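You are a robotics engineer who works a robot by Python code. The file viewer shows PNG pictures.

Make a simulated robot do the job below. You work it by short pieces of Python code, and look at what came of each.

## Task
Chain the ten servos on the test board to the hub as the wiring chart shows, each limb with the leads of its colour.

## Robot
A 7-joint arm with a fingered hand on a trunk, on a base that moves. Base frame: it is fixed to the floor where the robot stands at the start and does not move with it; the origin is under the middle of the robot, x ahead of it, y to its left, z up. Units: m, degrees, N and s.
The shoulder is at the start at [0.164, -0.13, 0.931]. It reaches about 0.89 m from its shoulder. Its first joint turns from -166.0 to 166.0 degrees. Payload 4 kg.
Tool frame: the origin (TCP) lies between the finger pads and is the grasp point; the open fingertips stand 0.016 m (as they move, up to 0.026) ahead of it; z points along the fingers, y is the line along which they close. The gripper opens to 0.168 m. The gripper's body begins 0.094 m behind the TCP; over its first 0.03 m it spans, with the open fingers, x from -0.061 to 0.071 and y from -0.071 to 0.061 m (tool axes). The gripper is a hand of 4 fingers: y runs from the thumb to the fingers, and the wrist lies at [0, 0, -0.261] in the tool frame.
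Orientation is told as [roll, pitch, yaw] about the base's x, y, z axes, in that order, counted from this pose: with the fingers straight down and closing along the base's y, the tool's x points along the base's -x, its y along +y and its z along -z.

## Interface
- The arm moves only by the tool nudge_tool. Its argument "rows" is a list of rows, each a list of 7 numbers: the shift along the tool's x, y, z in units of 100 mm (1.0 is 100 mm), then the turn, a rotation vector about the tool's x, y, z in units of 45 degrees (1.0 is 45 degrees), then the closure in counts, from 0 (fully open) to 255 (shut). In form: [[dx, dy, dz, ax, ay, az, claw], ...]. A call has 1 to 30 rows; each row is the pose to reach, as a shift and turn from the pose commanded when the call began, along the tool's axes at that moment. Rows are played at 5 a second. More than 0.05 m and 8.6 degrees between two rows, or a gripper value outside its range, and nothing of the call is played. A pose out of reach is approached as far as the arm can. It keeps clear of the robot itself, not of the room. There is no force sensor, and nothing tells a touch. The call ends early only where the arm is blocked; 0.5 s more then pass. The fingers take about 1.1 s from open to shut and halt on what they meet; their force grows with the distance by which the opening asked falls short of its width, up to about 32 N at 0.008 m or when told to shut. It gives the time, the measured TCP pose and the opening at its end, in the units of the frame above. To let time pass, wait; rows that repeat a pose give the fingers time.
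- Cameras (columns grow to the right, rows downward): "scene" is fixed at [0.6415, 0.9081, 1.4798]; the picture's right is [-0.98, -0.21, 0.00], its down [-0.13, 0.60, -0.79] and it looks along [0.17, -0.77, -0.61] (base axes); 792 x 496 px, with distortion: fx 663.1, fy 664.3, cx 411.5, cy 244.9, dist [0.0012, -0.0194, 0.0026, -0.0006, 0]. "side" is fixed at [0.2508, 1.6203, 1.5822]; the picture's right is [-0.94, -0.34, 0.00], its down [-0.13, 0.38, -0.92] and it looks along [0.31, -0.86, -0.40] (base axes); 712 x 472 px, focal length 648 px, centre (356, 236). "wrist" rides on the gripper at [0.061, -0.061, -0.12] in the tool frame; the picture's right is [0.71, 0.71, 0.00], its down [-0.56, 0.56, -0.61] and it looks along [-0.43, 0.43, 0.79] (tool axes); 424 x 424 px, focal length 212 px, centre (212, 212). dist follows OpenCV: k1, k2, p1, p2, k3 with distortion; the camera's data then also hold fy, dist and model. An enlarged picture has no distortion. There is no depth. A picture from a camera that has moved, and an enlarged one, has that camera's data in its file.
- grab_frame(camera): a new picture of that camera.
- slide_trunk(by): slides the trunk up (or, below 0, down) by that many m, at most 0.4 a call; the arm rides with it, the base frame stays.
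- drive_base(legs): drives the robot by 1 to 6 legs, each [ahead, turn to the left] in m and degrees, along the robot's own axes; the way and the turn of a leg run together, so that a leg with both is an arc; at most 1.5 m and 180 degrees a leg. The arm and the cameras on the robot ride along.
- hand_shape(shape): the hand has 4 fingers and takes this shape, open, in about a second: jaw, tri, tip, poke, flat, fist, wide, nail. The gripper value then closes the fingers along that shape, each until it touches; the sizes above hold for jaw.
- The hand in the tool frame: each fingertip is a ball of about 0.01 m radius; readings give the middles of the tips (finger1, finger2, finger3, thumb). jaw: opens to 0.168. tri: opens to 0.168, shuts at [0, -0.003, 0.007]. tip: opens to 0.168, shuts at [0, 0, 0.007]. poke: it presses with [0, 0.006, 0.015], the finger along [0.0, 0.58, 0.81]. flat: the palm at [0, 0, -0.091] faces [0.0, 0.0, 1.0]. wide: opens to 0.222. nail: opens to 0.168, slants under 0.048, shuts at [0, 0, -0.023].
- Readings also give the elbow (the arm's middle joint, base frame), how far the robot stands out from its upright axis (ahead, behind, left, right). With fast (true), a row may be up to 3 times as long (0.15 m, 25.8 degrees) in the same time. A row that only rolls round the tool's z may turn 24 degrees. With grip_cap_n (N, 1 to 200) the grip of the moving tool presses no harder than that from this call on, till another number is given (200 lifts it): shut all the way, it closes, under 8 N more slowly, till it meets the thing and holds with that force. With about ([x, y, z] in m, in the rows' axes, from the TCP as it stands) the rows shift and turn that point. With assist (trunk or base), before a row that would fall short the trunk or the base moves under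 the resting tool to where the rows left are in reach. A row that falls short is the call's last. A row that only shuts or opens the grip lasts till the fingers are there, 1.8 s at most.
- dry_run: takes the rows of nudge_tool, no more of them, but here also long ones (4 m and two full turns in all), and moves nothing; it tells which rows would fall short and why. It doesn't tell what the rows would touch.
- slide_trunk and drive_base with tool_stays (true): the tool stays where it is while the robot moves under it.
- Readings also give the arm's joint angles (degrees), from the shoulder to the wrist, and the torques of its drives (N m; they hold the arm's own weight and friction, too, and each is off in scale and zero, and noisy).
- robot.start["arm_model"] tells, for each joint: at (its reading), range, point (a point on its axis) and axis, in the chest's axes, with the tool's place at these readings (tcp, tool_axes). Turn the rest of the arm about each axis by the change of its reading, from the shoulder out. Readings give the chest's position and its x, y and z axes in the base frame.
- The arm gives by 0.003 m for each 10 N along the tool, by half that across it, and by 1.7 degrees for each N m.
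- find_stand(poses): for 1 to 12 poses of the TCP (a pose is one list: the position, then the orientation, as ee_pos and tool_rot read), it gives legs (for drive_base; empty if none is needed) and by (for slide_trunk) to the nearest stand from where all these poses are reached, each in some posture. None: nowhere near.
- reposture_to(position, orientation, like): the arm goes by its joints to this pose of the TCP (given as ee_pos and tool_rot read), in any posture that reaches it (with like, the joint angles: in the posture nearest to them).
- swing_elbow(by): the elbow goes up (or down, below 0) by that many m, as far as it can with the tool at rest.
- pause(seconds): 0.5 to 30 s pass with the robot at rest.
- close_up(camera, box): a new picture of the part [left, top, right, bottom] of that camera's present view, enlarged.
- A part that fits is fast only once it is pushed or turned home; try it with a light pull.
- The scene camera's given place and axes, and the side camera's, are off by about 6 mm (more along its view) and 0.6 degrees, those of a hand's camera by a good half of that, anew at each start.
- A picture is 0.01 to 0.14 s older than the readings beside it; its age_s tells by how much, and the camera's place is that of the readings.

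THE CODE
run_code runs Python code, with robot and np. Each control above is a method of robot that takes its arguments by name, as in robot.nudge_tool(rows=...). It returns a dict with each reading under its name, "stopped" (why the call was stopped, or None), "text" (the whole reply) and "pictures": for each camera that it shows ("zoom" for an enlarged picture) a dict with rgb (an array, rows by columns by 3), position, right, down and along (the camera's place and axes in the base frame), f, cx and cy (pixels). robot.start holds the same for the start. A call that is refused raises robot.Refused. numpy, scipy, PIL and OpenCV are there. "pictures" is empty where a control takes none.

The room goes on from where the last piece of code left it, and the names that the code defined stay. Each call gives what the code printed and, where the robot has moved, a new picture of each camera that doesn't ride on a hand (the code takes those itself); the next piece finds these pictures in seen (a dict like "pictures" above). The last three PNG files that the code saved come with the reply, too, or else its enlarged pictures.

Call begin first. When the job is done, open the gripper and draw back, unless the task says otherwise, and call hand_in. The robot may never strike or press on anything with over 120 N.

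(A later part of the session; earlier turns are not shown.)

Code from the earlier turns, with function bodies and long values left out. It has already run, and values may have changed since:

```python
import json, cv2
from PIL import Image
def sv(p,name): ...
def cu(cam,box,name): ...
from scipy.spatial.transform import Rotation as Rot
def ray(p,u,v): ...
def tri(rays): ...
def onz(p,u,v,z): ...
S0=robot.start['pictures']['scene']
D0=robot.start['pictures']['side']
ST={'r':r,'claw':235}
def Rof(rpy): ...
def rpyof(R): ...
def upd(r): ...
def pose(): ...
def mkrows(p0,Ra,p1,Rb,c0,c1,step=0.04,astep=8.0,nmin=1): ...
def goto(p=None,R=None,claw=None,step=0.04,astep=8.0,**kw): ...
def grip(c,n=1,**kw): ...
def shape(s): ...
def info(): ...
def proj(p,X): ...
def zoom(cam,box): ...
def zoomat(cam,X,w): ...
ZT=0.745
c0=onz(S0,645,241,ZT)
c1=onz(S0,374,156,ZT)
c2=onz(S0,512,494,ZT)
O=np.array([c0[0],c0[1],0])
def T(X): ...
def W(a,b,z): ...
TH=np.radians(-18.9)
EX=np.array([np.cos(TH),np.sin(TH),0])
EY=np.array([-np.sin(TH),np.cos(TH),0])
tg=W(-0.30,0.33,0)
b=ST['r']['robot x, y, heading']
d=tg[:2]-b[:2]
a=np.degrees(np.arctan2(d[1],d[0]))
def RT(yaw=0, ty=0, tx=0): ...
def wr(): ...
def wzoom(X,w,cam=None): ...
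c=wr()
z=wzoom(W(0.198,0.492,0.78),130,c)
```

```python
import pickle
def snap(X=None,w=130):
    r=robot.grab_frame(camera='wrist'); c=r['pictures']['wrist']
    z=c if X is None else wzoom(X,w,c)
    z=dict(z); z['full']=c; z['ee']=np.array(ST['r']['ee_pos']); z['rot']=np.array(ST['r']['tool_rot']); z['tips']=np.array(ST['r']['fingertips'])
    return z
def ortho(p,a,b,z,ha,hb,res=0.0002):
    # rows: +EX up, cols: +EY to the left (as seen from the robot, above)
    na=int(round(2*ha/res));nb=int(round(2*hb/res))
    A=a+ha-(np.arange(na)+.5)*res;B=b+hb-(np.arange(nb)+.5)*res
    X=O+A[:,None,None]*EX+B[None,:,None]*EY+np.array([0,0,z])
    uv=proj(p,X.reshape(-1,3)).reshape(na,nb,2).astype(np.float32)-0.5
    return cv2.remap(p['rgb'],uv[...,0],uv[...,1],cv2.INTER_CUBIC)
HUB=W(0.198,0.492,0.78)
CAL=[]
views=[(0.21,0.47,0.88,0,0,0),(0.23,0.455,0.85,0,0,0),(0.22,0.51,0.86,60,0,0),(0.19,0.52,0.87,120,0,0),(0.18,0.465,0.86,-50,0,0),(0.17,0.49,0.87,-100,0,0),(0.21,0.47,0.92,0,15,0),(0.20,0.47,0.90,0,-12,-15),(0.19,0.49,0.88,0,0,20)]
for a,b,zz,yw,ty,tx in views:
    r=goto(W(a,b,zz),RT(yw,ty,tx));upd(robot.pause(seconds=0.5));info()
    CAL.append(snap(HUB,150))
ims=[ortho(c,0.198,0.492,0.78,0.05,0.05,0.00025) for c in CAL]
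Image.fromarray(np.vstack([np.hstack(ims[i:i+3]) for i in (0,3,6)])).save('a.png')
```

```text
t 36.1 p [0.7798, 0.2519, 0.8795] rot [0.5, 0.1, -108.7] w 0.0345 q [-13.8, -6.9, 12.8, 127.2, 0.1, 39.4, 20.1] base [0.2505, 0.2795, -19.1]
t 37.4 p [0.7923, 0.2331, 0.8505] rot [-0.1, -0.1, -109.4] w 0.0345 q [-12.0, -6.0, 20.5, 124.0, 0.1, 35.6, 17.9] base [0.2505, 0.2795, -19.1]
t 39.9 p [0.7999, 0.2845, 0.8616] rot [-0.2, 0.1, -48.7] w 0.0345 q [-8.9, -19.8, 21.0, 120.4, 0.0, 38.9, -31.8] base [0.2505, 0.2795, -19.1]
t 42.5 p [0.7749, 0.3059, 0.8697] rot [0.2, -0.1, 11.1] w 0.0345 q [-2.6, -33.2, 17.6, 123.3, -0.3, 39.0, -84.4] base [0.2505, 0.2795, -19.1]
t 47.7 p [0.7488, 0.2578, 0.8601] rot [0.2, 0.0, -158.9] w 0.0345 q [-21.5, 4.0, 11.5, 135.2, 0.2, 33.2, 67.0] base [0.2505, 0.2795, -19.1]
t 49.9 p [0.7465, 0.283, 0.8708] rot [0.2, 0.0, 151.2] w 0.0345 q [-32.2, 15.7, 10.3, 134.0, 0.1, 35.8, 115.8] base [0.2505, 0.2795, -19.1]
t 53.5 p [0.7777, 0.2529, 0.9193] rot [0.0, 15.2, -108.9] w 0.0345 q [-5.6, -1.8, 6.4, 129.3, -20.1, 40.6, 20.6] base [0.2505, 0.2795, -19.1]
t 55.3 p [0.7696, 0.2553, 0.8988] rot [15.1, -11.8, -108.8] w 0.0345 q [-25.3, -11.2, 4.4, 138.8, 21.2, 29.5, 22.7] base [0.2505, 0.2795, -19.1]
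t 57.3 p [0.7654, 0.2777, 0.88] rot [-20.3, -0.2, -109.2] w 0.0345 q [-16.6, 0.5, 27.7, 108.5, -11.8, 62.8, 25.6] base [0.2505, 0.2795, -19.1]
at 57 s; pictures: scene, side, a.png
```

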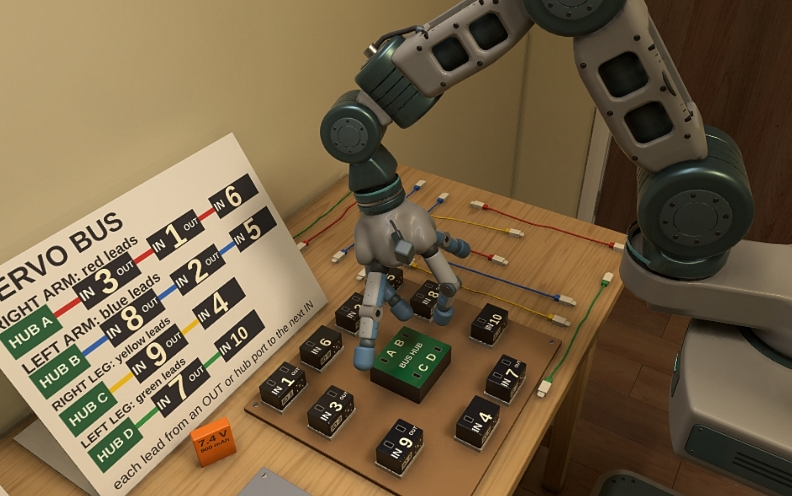

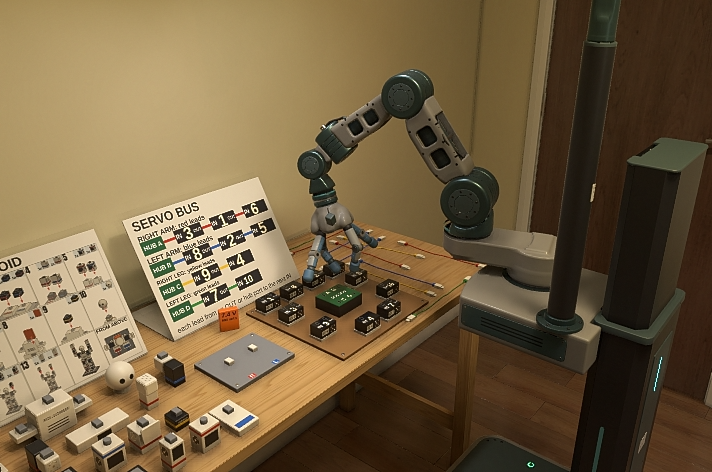

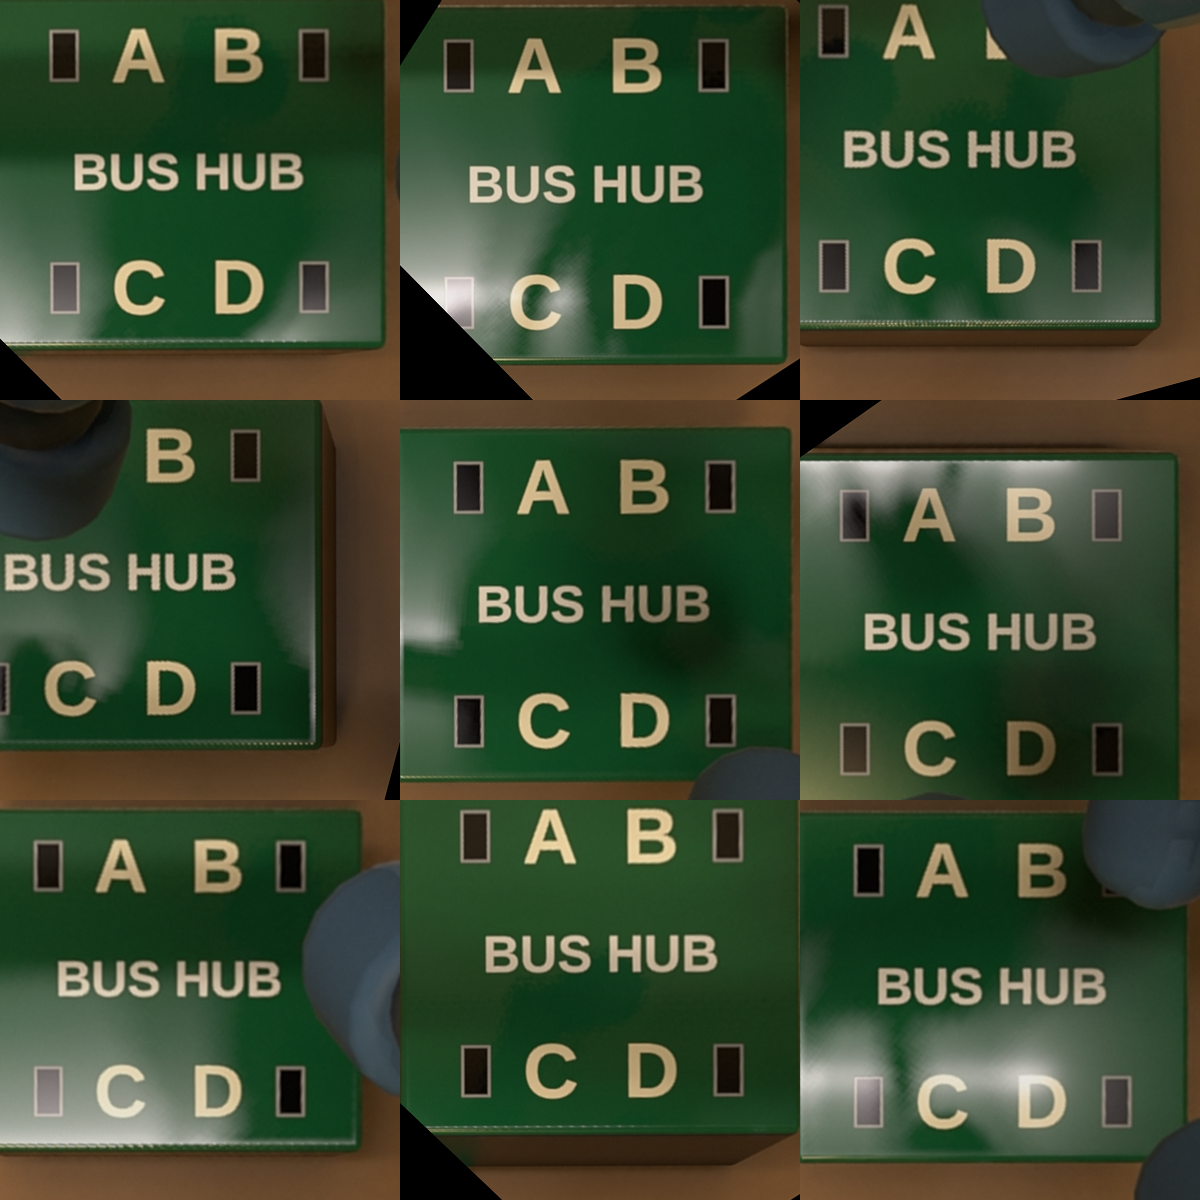

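```python
from scipy.optimize import least_squares
def gray(im): 
    g=im.astype(np.float32).mean(2); return g-cv2.GaussianBlur(g,(0,0),6)
ref=gray(ims[0])
feat={'sA':(64,56,22,33),'sB':(314,56,22,33),'sC':(64,288,22,33),'sD':(314,288,22,33),'A':(138,56,34,34),'B':(238,56,34,34),'C':(138,288,34,34),'D':(238,288,34,34),'BUS':(128,172,60,26),'HUB':(248,172,60,26)}
def subpix(m):
    _,v,_,(x,y)=cv2.minMaxLoc(m); dx=dy=0
    if 0<x<m.shape[1]-1: dx=0.5*(m[y,x-1]-m[y,x+1])/(m[y,x-1]-2*m[y,x]+m[y,x+1])
    if 0<y<m.shape[0]-1: dy=0.5*(m[y-1,x]-m[y+1,x])/(m[y-1,x]-2*m[y,x]+m[y+1,x])
    return x+dx,y+dy,v
obs=[]
for i,c in enumerate(CAL):
    big=gray(ortho(c,0.198,0.492,0.78,0.075,0.075,0.00025))
    t=ref[146:198,68:308]; x,y,v=subpix(cv2.matchTemplate(big,t,cv2.TM_CCOEFF_NORMED)); ox,oy=x-68,y-146
    for j,(n,(fx,fy,hw,hh)) in enumerate(feat.items()):
        t=ref[fy-hh:fy+hh,fx-hw:fx+hw]
        x0=int(fx+ox-hw-10);y0=int(fy+oy-hh-10)
        x,y,v=subpix(cv2.matchTemplate(big[y0:y0+2*hh+20,x0:x0+2*hw+20],t,cv2.TM_CCOEFF_NORMED))
        if v>0.8:
            X=W(0.198+0.075-(y0+y+hh)*0.00025,0.492+0.075-(x0+x+hw)*0.00025,0.78)
            obs.append((i,j,proj(c,X)[0]))
print(len(obs),np.bincount([o[0] for o in obs]))
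def camM(c): return np.c_[c['right'],c['down'],c['along']]
def fixcam(c,h):
    M=camM(c); U,_,Vt=np.linalg.svd(M); M=U@Vt
    M2=M@Rot.from_rotvec(h[3:6]).as_matrix()
    d=dict(c); d['position']=np.array(c['position'])+M@h[:3]; d['right'],d['down'],d['along']=M2.T
    if len(h)>6: d['f']=c['f']*(1+h[6])
    return d
P0=np.array([W(0.198+0.05-f[1]*0.00025,0.492+0.05-f[0]*0.00025,0.78) for f in feat.values()])
def res(x,nh):
    h=x[:nh];P=x[nh:nh+30].reshape(-1,3);E=x[nh+30:].reshape(-1,6)
    cs=[fixcam(fixcam(c,h),E[i]) for i,c in enumerate(CAL)]
    r=[(proj(cs[i],P[j])[0]-uv)/0.3 for i,j,uv in obs]
    return np.r_[np.ravel(r),(E/np.array([.0003]*3+[.0015]*3)).ravel(),h[:6]/np.array([.005]*3+[.01]*3)]
for nh in (7,6):
    s=least_squares(res,np.r_[np.zeros(nh),P0.ravel(),np.zeros(6*len(CAL))],args=(nh,),x_scale=0.001)
    cov=np.linalg.inv(s.jac.T@s.jac)
    print(nh,s.cost,s.x[:nh],np.sqrt(np.diag(cov))[:nh+3]); print(np.std(s.fun[:2*len(obs)])*0.3)
    print(np.array([T(p) for p in s.x[nh:nh+30].reshape(-1,3)])[:4]); print(s.x[nh+30:].reshape(-1,6)*1000)
HE=s.x[:6]
```

```text
84 [10  9  8  8 10 10 10 10  9]
7 18.838555006324 [ 0.0042 -0.001  -0.0009  0.0025 -0.0138  0.008   0.0005] [0.0005 0.0006 0.0009 0.0023 0.0033 0.0042 0.0035 0.0003 0.0003 0.001 ]
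0.06723992045290098
[[0.2246 0.529  0.8046]
 [0.2238 0.4736 0.8046]
 [0.1732 0.5298 0.8046]
 [0.1724 0.4743 0.8047]]
[[-0.1473 -0.2034 -0.173   1.2184 -0.9303  0.0457]
 [ 0.1646 -0.1987  0.1295  0.5555  0.5119  0.5024]
 [ 0.1289 -0.3458 -0.3173  1.8913  0.7456 -0.1486]
 [-0.2386  0.0991 -0.0319 -0.3799 -1.0351 -0.2846]
 [ 0.1426  0.363  -0.4105 -1.0662  0.4686  0.9734]
 [-0.2875 -0.2304  0.3568  0.5549 -1.0943 -0.8488]
 [ 0.0659  0.3284 -0.2903 -1.5034  0.7751 -0.4383]
 [ 0.1751  0.1254  0.2164 -0.7002  0.6159  0.2321]
 [ 0.0112  0.0586  0.5169 -0.5151 -0.3681  0.1471]]
6 18.848050566103716 [ 0.0042 -0.001  -0.0008  0.0023 -0.0138  0.008 ] [0.0005 0.0006 0.0009 0.002  0.0033 0.0042 0.0003 0.0003 0.001 ]
0.06732619827844243
[[0.2246 0.529  0.8046]
 [0.2238 0.4736 0.8046]
 [0.1732 0.5298 0.8046]
 [0.1724 0.4743 0.8047]]
[[-0.1471 -0.2022 -0.1725  1.2104 -0.9315  0.0484]
 [ 0.1651 -0.1931  0.1267  0.5334  0.5127  0.5051]
 [ 0.1287 -0.3461 -0.3153  1.8938  0.7449 -0.1374]
 [-0.238   0.0965 -0.0317 -0.3718 -1.0368 -0.2706]
 [ 0.1425  0.3631 -0.4111 -1.0638  0.47    0.9595]
 [-0.288  -0.233   0.3544  0.566  -1.0809 -0.879 ]
 [ 0.0685  0.3284 -0.2879 -1.5072  0.7912 -0.4395]
 [ 0.174   0.1297  0.2082 -0.7239  0.6058  0.2427]
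 [ 0.0092  0.0529  0.526  -0.4852 -0.3866  0.1503]]
at 57 s; pictures: none, as the robot has not moved
```

```python
CMD={'p':pose()[0],'R':pose()[1]}
def resync(): CMD['p'],CMD['R']=pose()
def err():
    p,R=pose(); return np.r_[(p-CMD['p'])@np.c_[EX,EY,[0,0,1]]*1000,Rot.from_matrix(CMD['R'].T@R).as_rotvec(degrees=True)]
def path(wps,step=0.04,astep=8.0,hold=0,**kw):
    # wps: list of (p,R,claw); played from the commanded pose
    seq=[];p0,Ra,c0=CMD['p'],CMD['R'],ST['claw']
    for p,R,c in wps:
        p=p0 if p is None else np.array(p,float); R=Ra if R is None else R; c=c0 if c is None else c
        rv=Rot.from_matrix(Ra.T@R).as_rotvec()
        n=int(max(1,np.ceil(np.linalg.norm(p-p0)/step-1e-6),np.ceil(np.degrees(np.linalg.norm(rv))/astep-1e-6)))
        for k in range(1,n+1): seq.append((p0+(p-p0)*k/n,Ra@Rot.from_rotvec(rv*k/n).as_matrix(),c))
        p0,Ra,c0=p,R,c
    seq+= [seq[-1]]*hold
    while seq:
        part,seq=seq[:30],seq[30:]
        rows=[[float(x) for x in list(CMD['R'].T@(p-CMD['p'])*10)+list(Rot.from_matrix(CMD['R'].T@R).as_rotvec(degrees=True)/45)+[c]] for p,R,c in part]
        r=upd(robot.nudge_tool(rows=rows,**kw))
        CMD['p'],CMD['R'],ST['claw']=part[-1]
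        if r.get('stopped') or 'short' in r['text']:
            print(r['text']); resync(); raise RuntimeError('stopped')
    return r
def goto(p=None,R=None,claw=None,**kw): return path([(p,R,claw)],**kw)
def info():
    r=ST['r']; print('t',r['time'],'T',T(r['ee_pos']),'err',np.round(err(),1),'w',r['grip_width'],'q',r['joint angles'])
def wr(): return fixcam(robot.grab_frame(camera='wrist')['pictures']['wrist'],HE)
def wzoom(X,w,cam=None):
    c=cam or wr(); u,v=proj(c,X)[0]
    l=min(max(u-w/2,0),424-w); t=min(max(v-w/2,0),424-w)
    return fixcam(zoom('wrist',[l,t,l+w,t+w]),HE)
SERV={n:T(onz(S0,*a,0.78)) for n,a in {'1':(282,380),'6':(321,342),'2':(355,307),'5':(385,276),'8':(428,292),'10':(489,317),'7':(506,372),'4':(478,411),'9':(399,440),'3':(331,404)}.items()}
for n in SERV: SERV[n]=SERV[n]+np.array([0.001,0.0095,0.02])
SV={n:[] for n in SERV}
for n in ['8','5','2','6','1','3','9','4','7','10']:
    a,b,z=SERV[n]
    for da,db,zz in [(0.01,-0.02,0.885),(-0.05,-0.005,0.875)]:
        if a+da>0.315: da=0.315-a
        goto(W(a+da,b+db,zz),RT(0),hold=2);info()
        SV[n].append(wzoom(W(a,b,z),100))
ims=[ortho(c,SERV[n][0],SERV[n][1],0.80,0.03,0.036,0.00025) for n in SERV for c in SV[n]]
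Image.fromarray(np.vstack([np.hstack(ims[i:i+4]) for i in range(0,20,4)])).save('a.png')
```

```text
t 58.7 T [0.2625 0.3499 0.8857] err [ 0.5 -0.2  0.7 -0.5  0.  -0. ] w 0.0345 q [-2.7, -0.5, 17.1, 119.6, -0.2, 42.8, 2.9]
t 59.5 T [0.2031 0.3635 0.8755] err [ 1.1 -1.6  0.5 -0.6 -0.  -0. ] w 0.0345 q [-4.7, -1.1, 8.6, 134.8, 0.0, 36.0, 5.3]
t 60.8 T [0.3165 0.3517 0.8878] err [ 1.5 -0.8  2.8 -0.4  0.  -0. ] w 0.0345 q [-2.8, -0.4, 26.2, 104.8, -0.1, 48.5, 2.8]
t 61.7 T [0.2837 0.367  0.8771] err [ 2.3 -0.5  2.1 -0.5 -0.  -0. ] w 0.0345 q [-4.3, -0.9, 22.1, 114.4, 0.0, 43.1, 4.8]
t 62.8 T [0.318  0.4389 0.8876] err [ 3.   0.8  2.6 -0.4 -0.1 -0. ] w 0.0345 q [-10.2, -2.5, 28.6, 101.3, 0.1, 49.7, 12.2]
t 63.9 T [0.2845 0.4519 0.8763] err [ 3.4 -1.2  1.3 -0.4  0.  -0. ] w 0.0345 q [-11.8, -3.2, 24.5, 110.4, 0.0, 44.6, 14.6]
t 64.9 T [0.317  0.5212 0.8856] err [ 2.  -3.   0.6 -0.4 -0.1 -0. ] w 0.0345 q [-16.9, -4.2, 32.6, 94.9, 0.2, 52.1, 20.5]
t 66.0 T [0.2825 0.5347 0.8767] err [ 1.6 -4.6  1.7 -0.4  0.  -0. ] w 0.0345 q [-18.7, -5.3, 29.0, 103.3, 0.2, 47.3, 23.5]
t 66.9 T [0.3165 0.6074 0.8857] err [ 1.5 -1.2  0.7 -0.4 -0.1 -0. ] w 0.0345 q [-23.3, -5.4, 39.3, 83.4, 0.3, 57.0, 28.1]
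t 68.0 T [0.2864 0.6227 0.874 ] err [ 3.2 -1.  -1.  -0.4  0.  -0. ] w 0.0345 q [-25.1, -6.7, 36.5, 90.6, 0.3, 52.4, 31.2]
t 68.8 T [0.2644 0.604  0.8837] err [ 3.1 -3.1 -1.3 -0.5 -0.  -0. ] w 0.0345 q [-24.4, -7.3, 30.3, 99.0, 0.2, 50.2, 31.1]
t 70.1 T [0.2038 0.6227 0.876 ] err [ 2.4  0.6  1.  -0.4  0.  -0. ] w 0.0345 q [-27.8, -9.7, 23.8, 111.9, 0.3, 43.9, 36.9]
t 71.0 T [0.1548 0.6077 0.8859] err [-0.2 -0.8  0.9 -0.5 -0.  -0. ] w 0.0345 q [-28.8, -11.3, 14.4, 123.9, 0.3, 41.2, 39.5]
t 71.9 T [0.0948 0.6212 0.8764] err [-0.2 -2.2  1.4 -0.5 -0.  -0. ] w 0.0345 q [-33.8, -13.5, 9.3, 133.5, 0.4, 36.8, 46.6]
t 73.3 T [0.0917 0.5157 0.8848] err [ 1.3 -1.8 -0.2 -0.3  0.1 -0.1] w 0.0345 q [-19.0, -20.2, -3.1, 146.7, 0.1, 36.2, 38.7]
t 74.3 T [0.0303 0.5323 0.8766] err [-0.1 -0.2  1.6 -0.4  0.  -0.1] w 0.0345 q [-5.3, -57.3, -2.0, 147.9, 0.3, 33.9, 61.9]
t 75.4 T [0.0867 0.4365 0.8859] err [-0.3 -1.3  0.9 -0.1  0.2 -0.2] w 0.0345 q [22.6, -68.5, 1.2, 141.1, 0.0, 37.4, 45.4]
t 76.4 T [0.0278 0.4519 0.8737] err [ 0.8 -0.9 -1.3 -0.3  0.1  0. ] w 0.0345 q [27.3, -87.5, 0.9, 144.2, 0.3, 34.7, 59.5]
t 78.0 T [0.1541 0.3487 0.8858] err [-0.6 -2.7  0.8 -0.2  0.2  0. ] w 0.0345 q [47.5, -75.3, 13.9, 124.3, 0.0, 41.6, 27.4]
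t 78.9 T [0.0942 0.3638 0.8737] err [-0.5 -2.7 -1.3 -0.5 -0.  -0. ] w 0.0345 q [47.1, -83.7, 8.2, 135.5, 0.2, 35.9, 36.1]
at 79 s; pictures: scene, side, a.png
```

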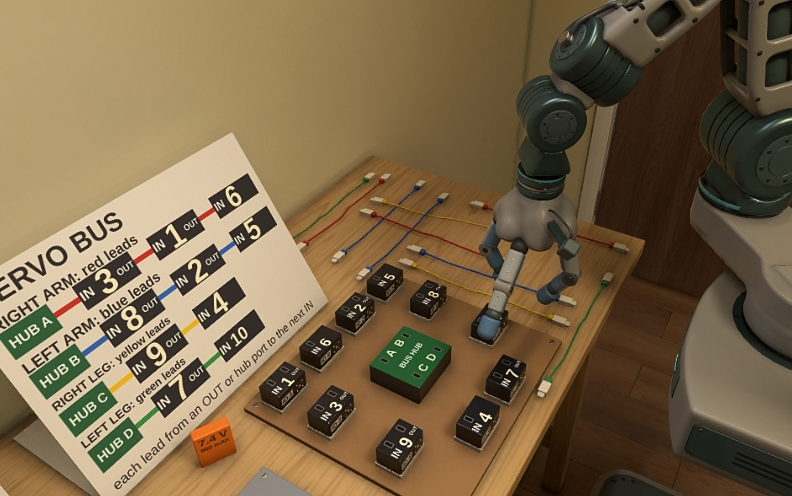

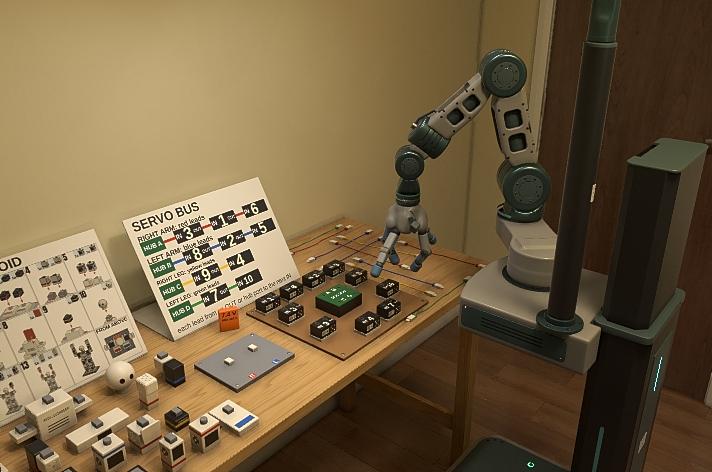

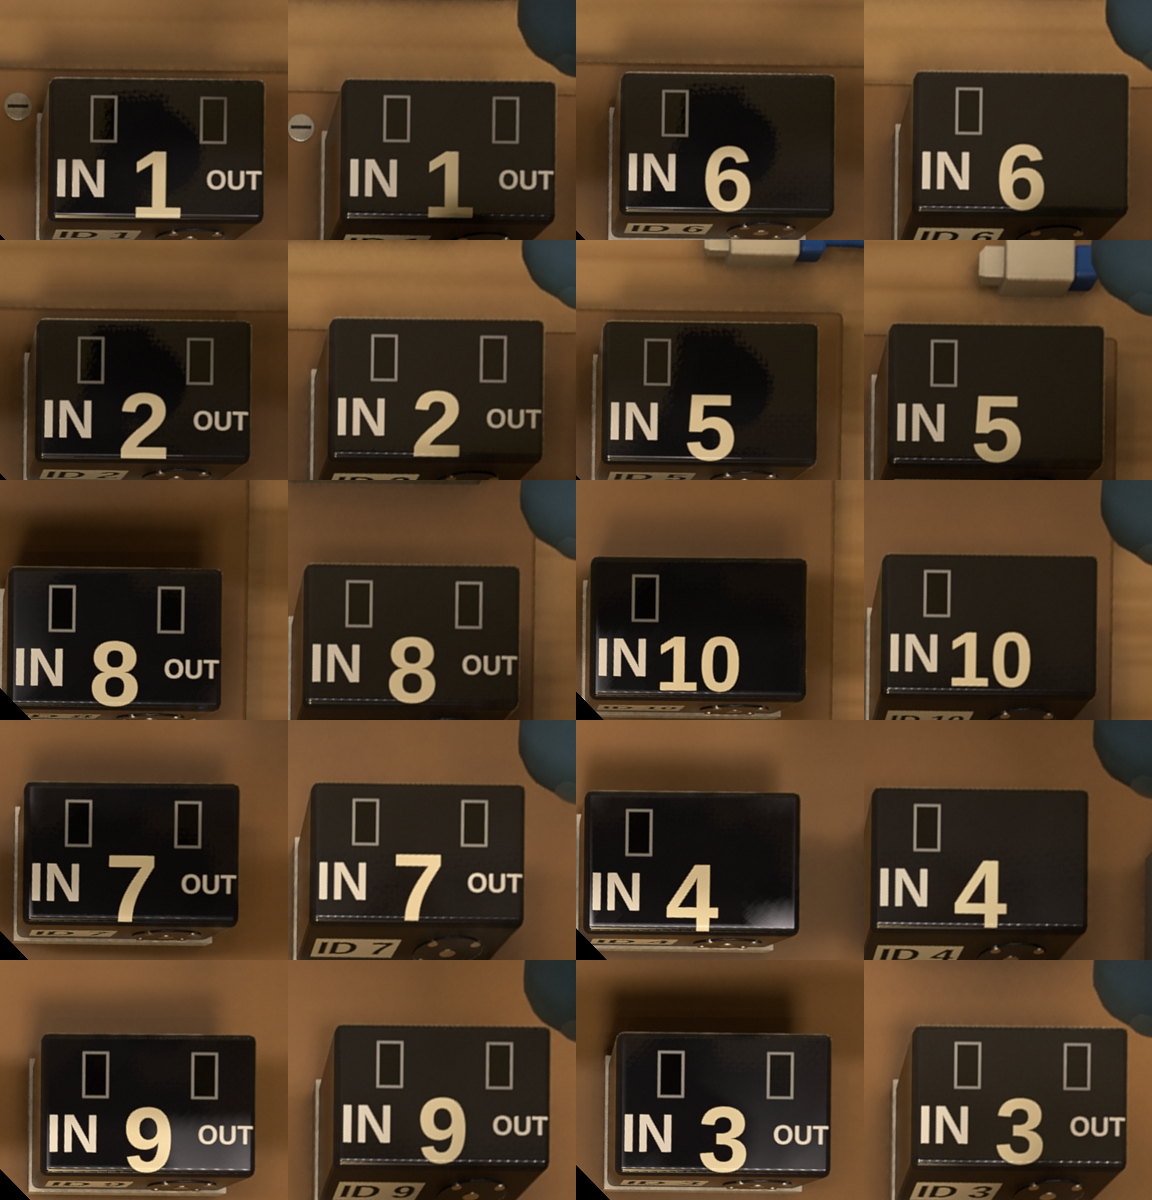

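```python
def socktpl(res,ha=0.0058,hb=0.0033,lw=0.0007):
    k=4;n=int(0.016/res);m=int(0.011/res)
    A=np.abs((np.arange(n*k)+.5)/k-n/2)[:,None]*res;B=np.abs((np.arange(m*k)+.5)/k-m/2)[None]*res
    t=((A<ha)&(B<hb)&~((A<ha-lw)&(B<hb-lw))).astype(np.float32)
    return cv2.GaussianBlur(cv2.resize(t,(m,n),interpolation=cv2.INTER_AREA),(0,0),0.0002/res)
def findsock(c,a,b,z,rng=0.006,res=0.0002):
    t=socktpl(res);ha=0.008+rng;hb=0.0055+rng
    g=ortho(c,a,b,z,ha,hb,res).astype(np.float32).mean(2); g=g-cv2.medianBlur(g.astype(np.uint8),15)
    x,y,v=subpix(cv2.matchTemplate(g.astype(np.float32),t,cv2.TM_CCOEFF_NORMED))
    return np.array([a+ha-(y+t.shape[0]/2)*res,b+hb-(x+t.shape[1]/2)*res,z]),v
SOCK={}
raw={}
for n in SERV:
    for nm,db in (('i',0.0135),('o',-0.0135)):
        if nm=='o' and n in('6','5','10','4'): continue
        rays=[];vs=[]
        for c in SV[n]:
            X,v=findsock(c,SERV[n][0]+0.003,SERV[n][1]+db,0.80,0.009); vs.append(round(v,2))
            rays.append(ray(c,*proj(c,W(*X))[0]))
        X,e=tri(rays); raw[n+nm]=rays; print(n+nm,T(X),vs,np.round(e,4)); SOCK[n+nm]=T(X)
print(np.mean([s[2] for s in SOCK.values()]))
for nm,P in zip('ABCD',s.x[6:18].reshape(-1,3)):
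    Xs=[findsock(fixcam(c,HE),*T(P)) for c in CAL]
    Xs=np.array([x for x,v in Xs if v>0.6]); SOCK[nm]=Xs.mean(0); print(nm,SOCK[nm],Xs.std(0),len(Xs))
p0=pose()[0]
for i in range(3):
    upd(robot.pause(seconds=1.0));info()
```

```text
1i [0.332  0.6387 0.8031] [0.95, 0.96] [0.0005 0.0005]
1o [0.3318 0.6117 0.8027] [0.93, 0.96] [0.0005 0.0005]
6i [0.3304 0.5557 0.8051] [0.96, 0.96] [0.0005 0.0005]
2i [0.3291 0.4716 0.8049] [0.95, 0.95] [0.0005 0.0005]
2o [0.3289 0.445  0.8047] [0.97, 0.96] [0.0005 0.0005]
5i [0.3316 0.388  0.7981] [0.95, 0.96] [0.0001 0.0001]
8i [0.2485 0.3903 0.8049] [0.96, 0.96] [0.0009 0.0009]
8o [0.2482 0.3636 0.8048] [0.95, 0.95] [0.001 0.001]
10i [0.1441 0.3903 0.804 ] [0.94, 0.95] [0.0003 0.0003]
7i [0.081  0.4744 0.8007] [0.95, 0.96] [0.0002 0.0002]
7o [0.0807 0.4472 0.8006] [0.96, 0.96] [0.0002 0.0002]
4i [0.0814 0.5582 0.8036] [0.96, 0.94] [0.0001 0.0001]
9i [0.144  0.6415 0.8085] [0.95, 0.94] [0.0004 0.0004]
9o [0.1438 0.6152 0.8083] [0.97, 0.95] [0.0005 0.0005]
3i [0.2507 0.6398 0.8078] [0.96, 0.95] [0.0007 0.0007]
3o [0.2505 0.6135 0.8076] [0.94, 0.95] [0.0007 0.0007]
0.8043394077180724
A [0.2246 0.529  0.8046] [0.0005 0.0003 0.    ] 8
B [0.2237 0.4736 0.8046] [0.0004 0.0004 0.    ] 7
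C [0.1732 0.5296 0.8046] [0.0005 0.0003 0.    ] 8
D [0.1725 0.4742 0.8047] [0.0005 0.0004 0.    ] 9
t 79.9 T [0.0942 0.3636 0.8738] err [-0.5 -2.9 -1.2 -0.2  0.   0. ] w 0.0345 q [47.1, -83.5, 8.3, 135.4, 0.1, 36.1, 35.9]
t 80.9 T [0.0942 0.3636 0.8738] err [-0.5 -2.9 -1.2 -0.2  0.   0. ] w 0.0345 q [47.1, -83.5, 8.3, 135.4, 0.1, 36.1, 35.9]
t 81.9 T [0.0942 0.3636 0.8738] err [-0.5 -2.9 -1.2 -0.2  0.   0. ] w 0.0345 q [47.1, -83.5, 8.3, 135.4, 0.1, 36.1, 35.9]
at 82 s; pictures: scene, side
```

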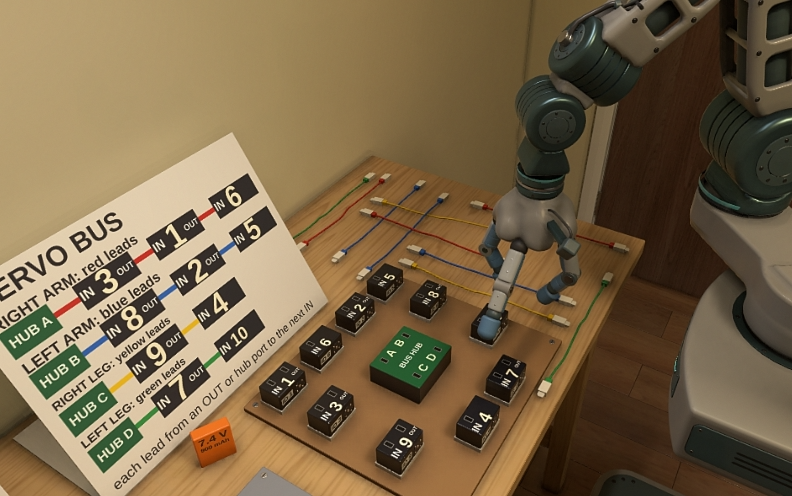

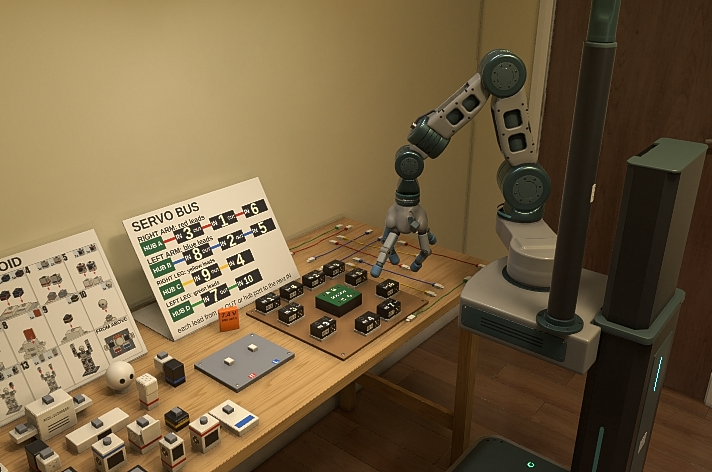

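```python
ZS=0.8045
SW={}
for k,rays in raw.items(): SW[k]=np.mean([o+d*(ZS-o[2])/d[2] for o,d in rays],0)
for k in 'ABCD': SW[k]=W(SOCK[k][0],SOCK[k][1],ZS)
v=sum(SW[a]-SW[b] for a,b in [('A','B'),('C','D')]+[(n+'i',n+'o') for n in '128793']); print(np.degrees(np.arctan2(v[1],v[0]))-90)
v=SW['A']-SW['C']+SW['B']-SW['D']; print(np.degrees(np.arctan2(v[1],v[0])))
TH=np.radians(-19.55);EX=np.array([np.cos(TH),np.sin(TH),0]);EY=np.array([-np.sin(TH),np.cos(TH),0])
def RT(yaw=0,ty=0,tx=0):
    return Rof([0,0,np.degrees(TH)-90+yaw])@Rot.from_euler('y',ty,degrees=True).as_matrix()@Rot.from_euler('x',tx,degrees=True).as_matrix()
SOCK={k:T(v) for k,v in SW.items()}
goto(W(0.15,0.12,0.93),RT(0),hold=2);info()
CH={}
for cam,P,w in (('scene',S0,132),('side',D0,120)):
    ob=[]
    for grp in (['1i','1o','3i','3o','6i'],['2i','2o','5i','8i','8o'],['A','B','C','D'],['10i','7i','7o'],['4i','9i','9o']):
        c=zoomat(cam,np.mean([SW[k] for k in grp],0)-[0,0,0.02],w)
        ob.append((c,grp))
    CH[cam]=ob
ims=[]
for cam in CH:
    c=CH[cam][2][0]; ims.append(ortho(c,0.195,0.503,ZS,0.08,0.08,0.00025))
Image.fromarray(np.hstack(ims)).save('a.png')
print(SOCK)
for d in [(0.001,0,0)]*3+[(-0.001,0,0)]*3+[(0,0.001,0)]*3+[(0,-0.001,0)]*3+[(0,0,-0.001)]*3+[(0,0,0.001)]*3:
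    goto(CMD['p']+d[0]*EX+d[1]*EY+[0,0,d[2]],hold=1); print(d,T(ST['r']['ee_pos']),np.round(err(),1))
```

```text
-19.648660020183982
-19.624725311774558
t 84.1 T [0.1502 0.117  0.9309] err [ 0.2 -3.   0.9 -0.4  0.1 -0.3] w 0.0345 q [69.6, -60.6, 11.9, 116.4, -0.1, 51.4, -9.0]
{'1i': array([0.3241, 0.6427, 0.8045]), '1o': array([0.324 , 0.616 , 0.8045]), '6i': array([0.3244, 0.5593, 0.8045]), '2i': array([0.3239, 0.4752, 0.8045]), '2o': array([0.3239, 0.4486, 0.8045]), '5i': array([0.3243, 0.3929, 0.8045]), '8i': array([0.2443, 0.393 , 0.8045]), '8o': array([0.2442, 0.3663, 0.8045]), '10i': array([0.1394, 0.392 , 0.8045]), '7i': array([0.074 , 0.4759, 0.8045]), '7o': array([0.074 , 0.4492, 0.8045]), '4i': array([0.0747, 0.5593, 0.8045]), '9i': array([0.1384, 0.6423, 0.8045]), '9o': array([0.1384, 0.6156, 0.8045]), '3i': array([0.2448, 0.642 , 0.8045]), '3o': array([0.2448, 0.6153, 0.8045]), 'A': array([0.2186, 0.5315, 0.8045]), 'B': array([0.2184, 0.4761, 0.8045]), 'C': array([0.1671, 0.5316, 0.8045]), 'D': array([0.1671, 0.4762, 0.8045])}
(0.001, 0, 0) [0.1515 0.1172 0.93  ] [ 0.5 -2.8  0.  -0.4  0.1 -0.2]
(0.001, 0, 0) [0.1531 0.1171 0.9301] [ 1.1 -2.9  0.1 -0.4  0.1 -0.2]
(0.001, 0, 0) [0.153  0.1173 0.9301] [-0.  -2.7  0.1 -0.4  0.1 -0.2]
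(-0.001, 0, 0) [0.1524 0.1188 0.9305] [ 0.4 -1.2  0.5 -0.4  0.1 -0.2]
(-0.001, 0, 0) [0.1518 0.1168 0.9303] [ 0.8 -3.2  0.3 -0.4  0.1 -0.2]
(-0.001, 0, 0) [0.151  0.1185 0.9303] [ 1.  -1.5  0.3 -0.4  0.  -0.2]
(0, 0.001, 0) [0.1504 0.119  0.9301] [ 0.4 -2.   0.1 -0.4  0.  -0.2]
(0, 0.001, 0) [0.1514 0.1212 0.9297] [ 1.4 -0.8 -0.3 -0.4  0.  -0.2]
(0, 0.001, 0) [0.1516 0.121  0.9305] [ 1.6 -2.   0.5 -0.4  0.1 -0.2]
(0, -0.001, 0) [0.1518 0.1205 0.9312] [ 1.8 -1.5  1.2 -0.4  0.1 -0.2]
(0, -0.001, 0) [0.151  0.1196 0.9312] [ 1.  -1.4  1.2 -0.4  0.1 -0.2]
(0, -0.001, 0) [0.1519 0.1177 0.9305] [ 1.9 -2.3  0.5 -0.4  0.1 -0.2]
(0, 0, -0.001) [0.1515 0.1175 0.9307] [ 1.5 -2.5  1.7 -0.4  0.1 -0.2]
(0, 0, -0.001) [0.1515 0.1179 0.9269] [ 1.5 -2.1 -1.1 -0.4  0.1 -0.2]
(0, 0, -0.001) [0.1514 0.1179 0.9269] [ 1.4 -2.1 -0.1 -0.4  0.1 -0.2]
(0, 0, 0.001) [0.1501 0.1174 0.9291] [ 0.1 -2.6  1.1 -0.4  0.1 -0.2]
(0, 0, 0.001) [0.1501 0.1187 0.93  ] [ 0.1 -1.3  1.  -0.5  0.  -0.2]
(0, 0, 0.001) [0.151  0.1175 0.9297] [ 1.  -2.5 -0.3 -0.4  0.1 -0.2]
at 93 s; pictures: scene, side, a.png
```

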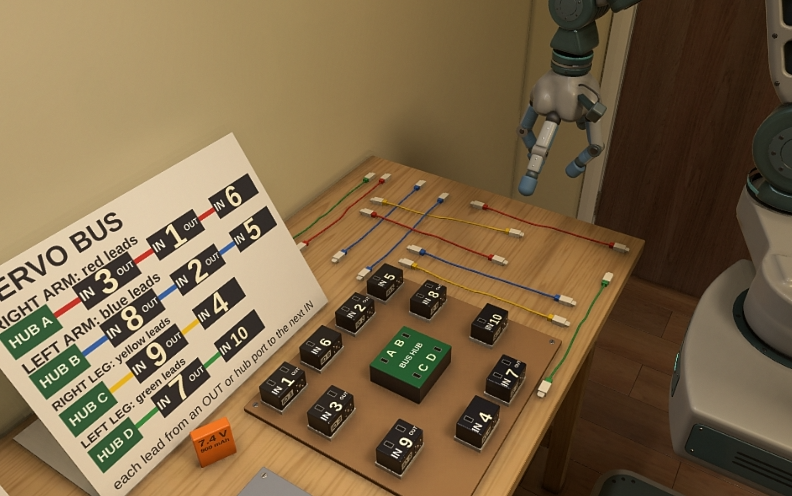

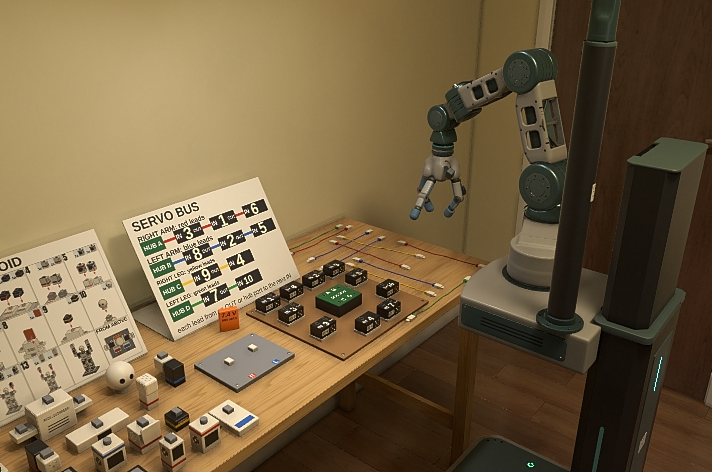

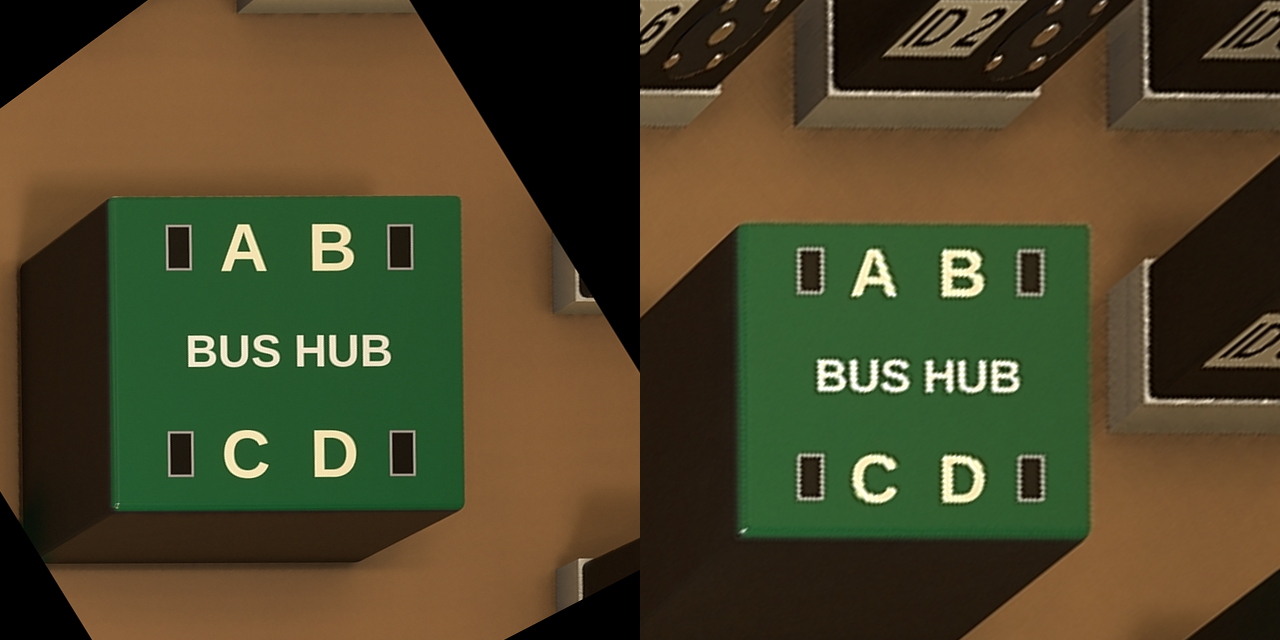

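```python
def adapt(k=0.5):
    p,R=pose(); CMD['p']=CMD['p']+k*(p-CMD['p']); CMD['R']=CMD['R']@Rot.from_rotvec(k*Rot.from_matrix(CMD['R'].T@R).as_rotvec()).as_matrix()
adapt(0.9)
HC={}
for cam,off in (('scene',(-0.009,0.006)),('side',(-0.016,0.008))):
    ob=[]
    for c,grp in CH[cam]:
        for k in grp:
            X,v=findsock(c,SOCK[k][0]+off[0],SOCK[k][1]+off[1],ZS,0.007)
            if v>0.55: ob.append((c,k,proj(c,W(*X))[0]))
            else: print('miss',cam,k,v)
    def f(h): return np.r_[np.ravel([(proj(fixcam(c,h),SW[k])[0]-uv)/1.5 for c,k,uv in ob]),h/np.array([.006,.006,.012]+[.01]*3)]
    s=least_squares(f,np.zeros(6),x_scale=0.001); HC[cam]=s.x
    print(cam,len(ob),s.x,np.std(s.fun[:-6])*1.5)
    if cam=='scene':
        for c,k,uv in ob: print(k,np.round((T(onz(fixcam(c,s.x),*uv,ZS))-SOCK[k])[:2]*1000,1),end='; ')
S1=fixcam(S0,HC['scene']);D1=fixcam(D0,HC['side'])
def zoomat(cam,X,w):
    P=S1 if cam=='scene' else D1
    u,v=proj(P,X)[0]; H,Wd=P['rgb'].shape[:2]; h=w*H/Wd
    l=min(max(u-w/2,0),Wd-w); t=min(max(v-h/2,0),H-h)
    return fixcam(zoom(cam,[l,t,l+w,t+h]),HC[cam])
print()
for n,a,b in [('corner',(645,241),(501,265)),('far corner',(374,156),(344,219)),('screw',(552,341),(424,302))]:
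    print(n,T(tri([ray(S1,*a),ray(D1,*b)])[0]))
Xy=onz(S1,561,321,0.77);print(T(Xy))
goto(Xy+0.02*EX-0.0*EY+[0,0,0.09],RT(0),hold=3);info()
w1=wzoom(Xy,72); sv(w1,'a.png'); s1=zoomat('scene',Xy,132); 
goto(Xy+0.06*EX-0.045*EY+[0,0,0.07],RT(0),hold=3);info()
w2=wzoom(Xy,72); sv(w2,'b.png')
sv(s1,'c.png')
```

```text
scene 20 [-0.0015 -0.0003  0.0002  0.0059  0.0017  0.006 ] 1.6103048071906647
1i [ 0.3 -0.3]; 1o [ 0.3 -0.6]; 3i [-0.6  0.4]; 3o [-0.5  0.1]; 6i [-0.1  0.2]; 2i [0.5 0.4]; 2o [0.5 0.1]; 5i [ 0.1 -0. ]; 8i [ 0.1 -0.2]; 8o [ 0.1 -0.4]; A [-0.3  0.5]; B [-0.1  0. ]; C [-0.9  0.4]; D [-0.8 -0.1]; 10i [-0.1  0.8]; 7i [ 0.3 -0.4]; 7o [ 0.4 -0.6]; 4i [-0.5  0.1]; 9i [0.7 0. ]; 9o [ 0.7 -0.2]; side 20 [-0.0014  0.0005 -0.001   0.0044 -0.0009 -0.0018] 0.6424458839651119

corner [-0.0017  0.0103  0.7598]
far corner [0.5974 0.003  0.7513]
screw [0.0475 0.3351 0.7609]
[0.0494 0.2974 0.77  ]
t 95.5 T [0.0668 0.2991 0.861 ] err [-2.7  1.7  1.   0.1 -0.2  0.4] w 0.0345 q [59.6, -87.4, 7.3, 139.8, 0.2, 33.1, 28.3]
t 96.5 T [0.1092 0.2529 0.8391] err [-0.2  0.5 -0.9  0.1 -0.1  0.4] w 0.0345 q [61.8, -77.3, 16.1, 133.5, 0.1, 30.6, 15.9]
at 97 s; pictures: scene, side, a.png, b.png, c.png
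```

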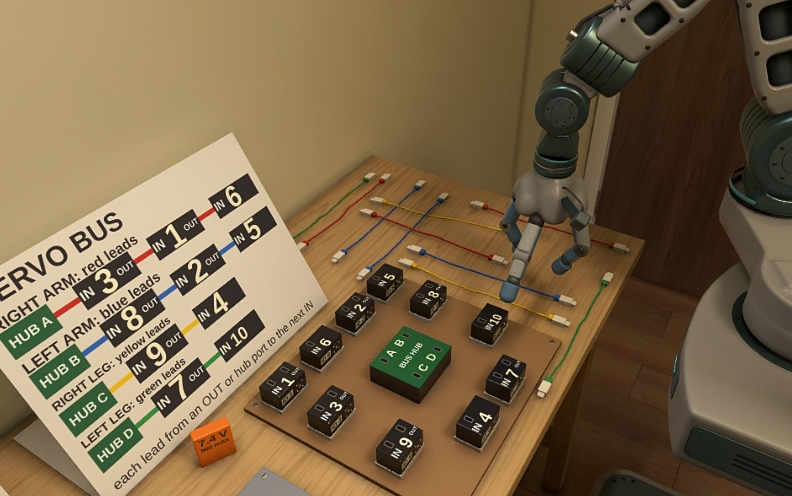

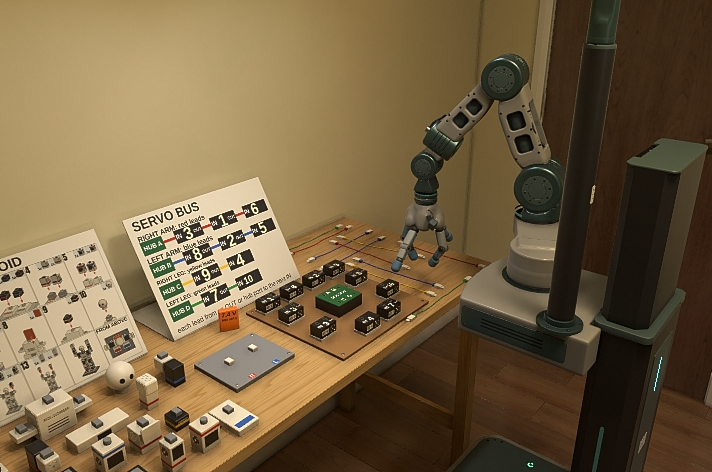

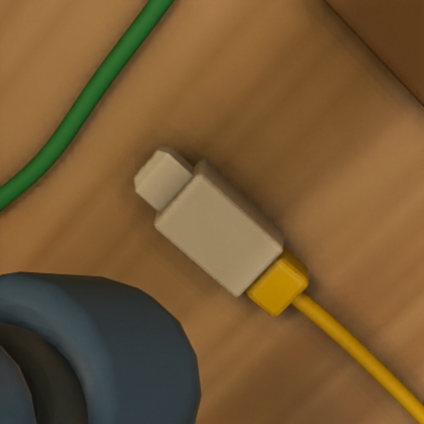

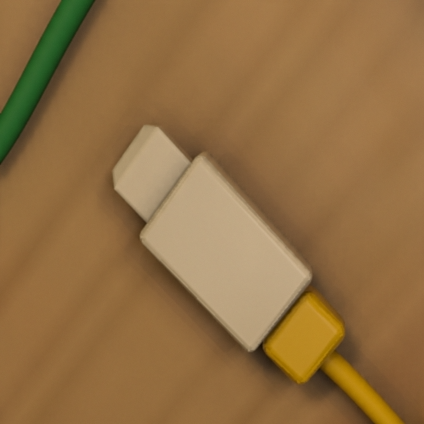

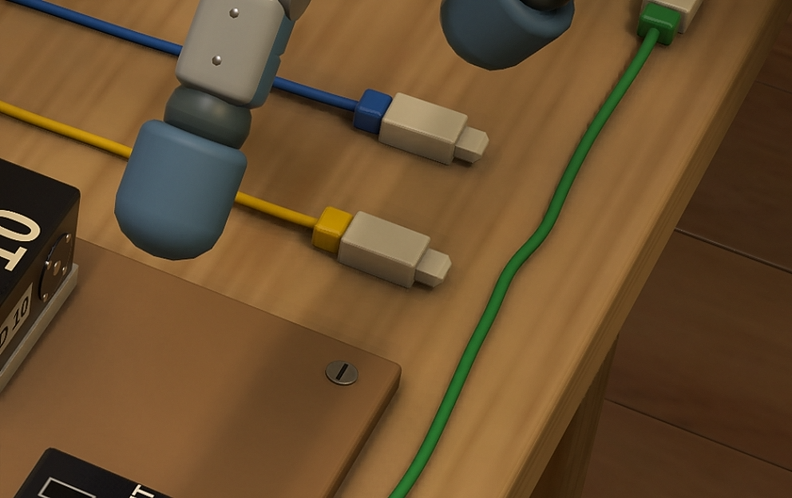

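```python
pts={'frontL':((203,173),(202,152),(415,263)),'frontR':((154,220),(140,236),(431,236)),'rearL':((284,248),(312,277),(342,237)),'rearR':((237,297),(252,352),(358,210))}
C={}
for k,(a,b,c) in pts.items():
    X,e=tri([ray(w1,*a),ray(w2,*b),ray(s1,*c)]);C[k]=X;print(k,T(X),np.round(e,4))
print(np.linalg.norm(C['frontL']-C['frontR']),np.linalg.norm(C['frontL']-C['rearL']))
zt=np.mean([c[2] for c in C.values()]);m=T(np.mean(list(C.values()),0))
# bottom of the front-left vertical edge
o,d=ray(s1,412,287); 
zz=np.linspace(0.75,0.775,251); uv=proj(s1,np.c_[np.tile(C['frontL'][:2],(251,1)),zz]); print('bottom',zz[np.argmin(np.linalg.norm(uv-[412,287],axis=1))],'top',zz[np.argmin(np.linalg.norm(uv-[415,263],axis=1))])
ims=[ortho(c,m[0],m[1],zt-dz,0.025,0.015,0.0001) for c in (w1,w2,s1) for dz in (0,0.002)]
Image.fromarray(np.hstack(ims)).save('a.png')
Xs=onz(s1,341,373,0.77);print(T(tri([ray(s1,341,373),ray(w1['full'] if 'full' in w1 else w1,0,0)])[0]))
```

```text
frontL [0.0438 0.3013 0.7713] [0.0003 0.0006 0.0008]
frontR [0.0437 0.2891 0.7705] [0.0004 0.0007 0.0005]
rearL [0.0629 0.3011 0.7706] [0.0002 0.0003 0.0003]
rearR [0.0632 0.2889 0.7702] [0.0002 0.0003 0.0002]
0.012289645723108188 0.019160020872083242
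bottom 0.763 top 0.7714
[0.0285 0.3021 0.7402]
at 97 s; pictures: a.png
```

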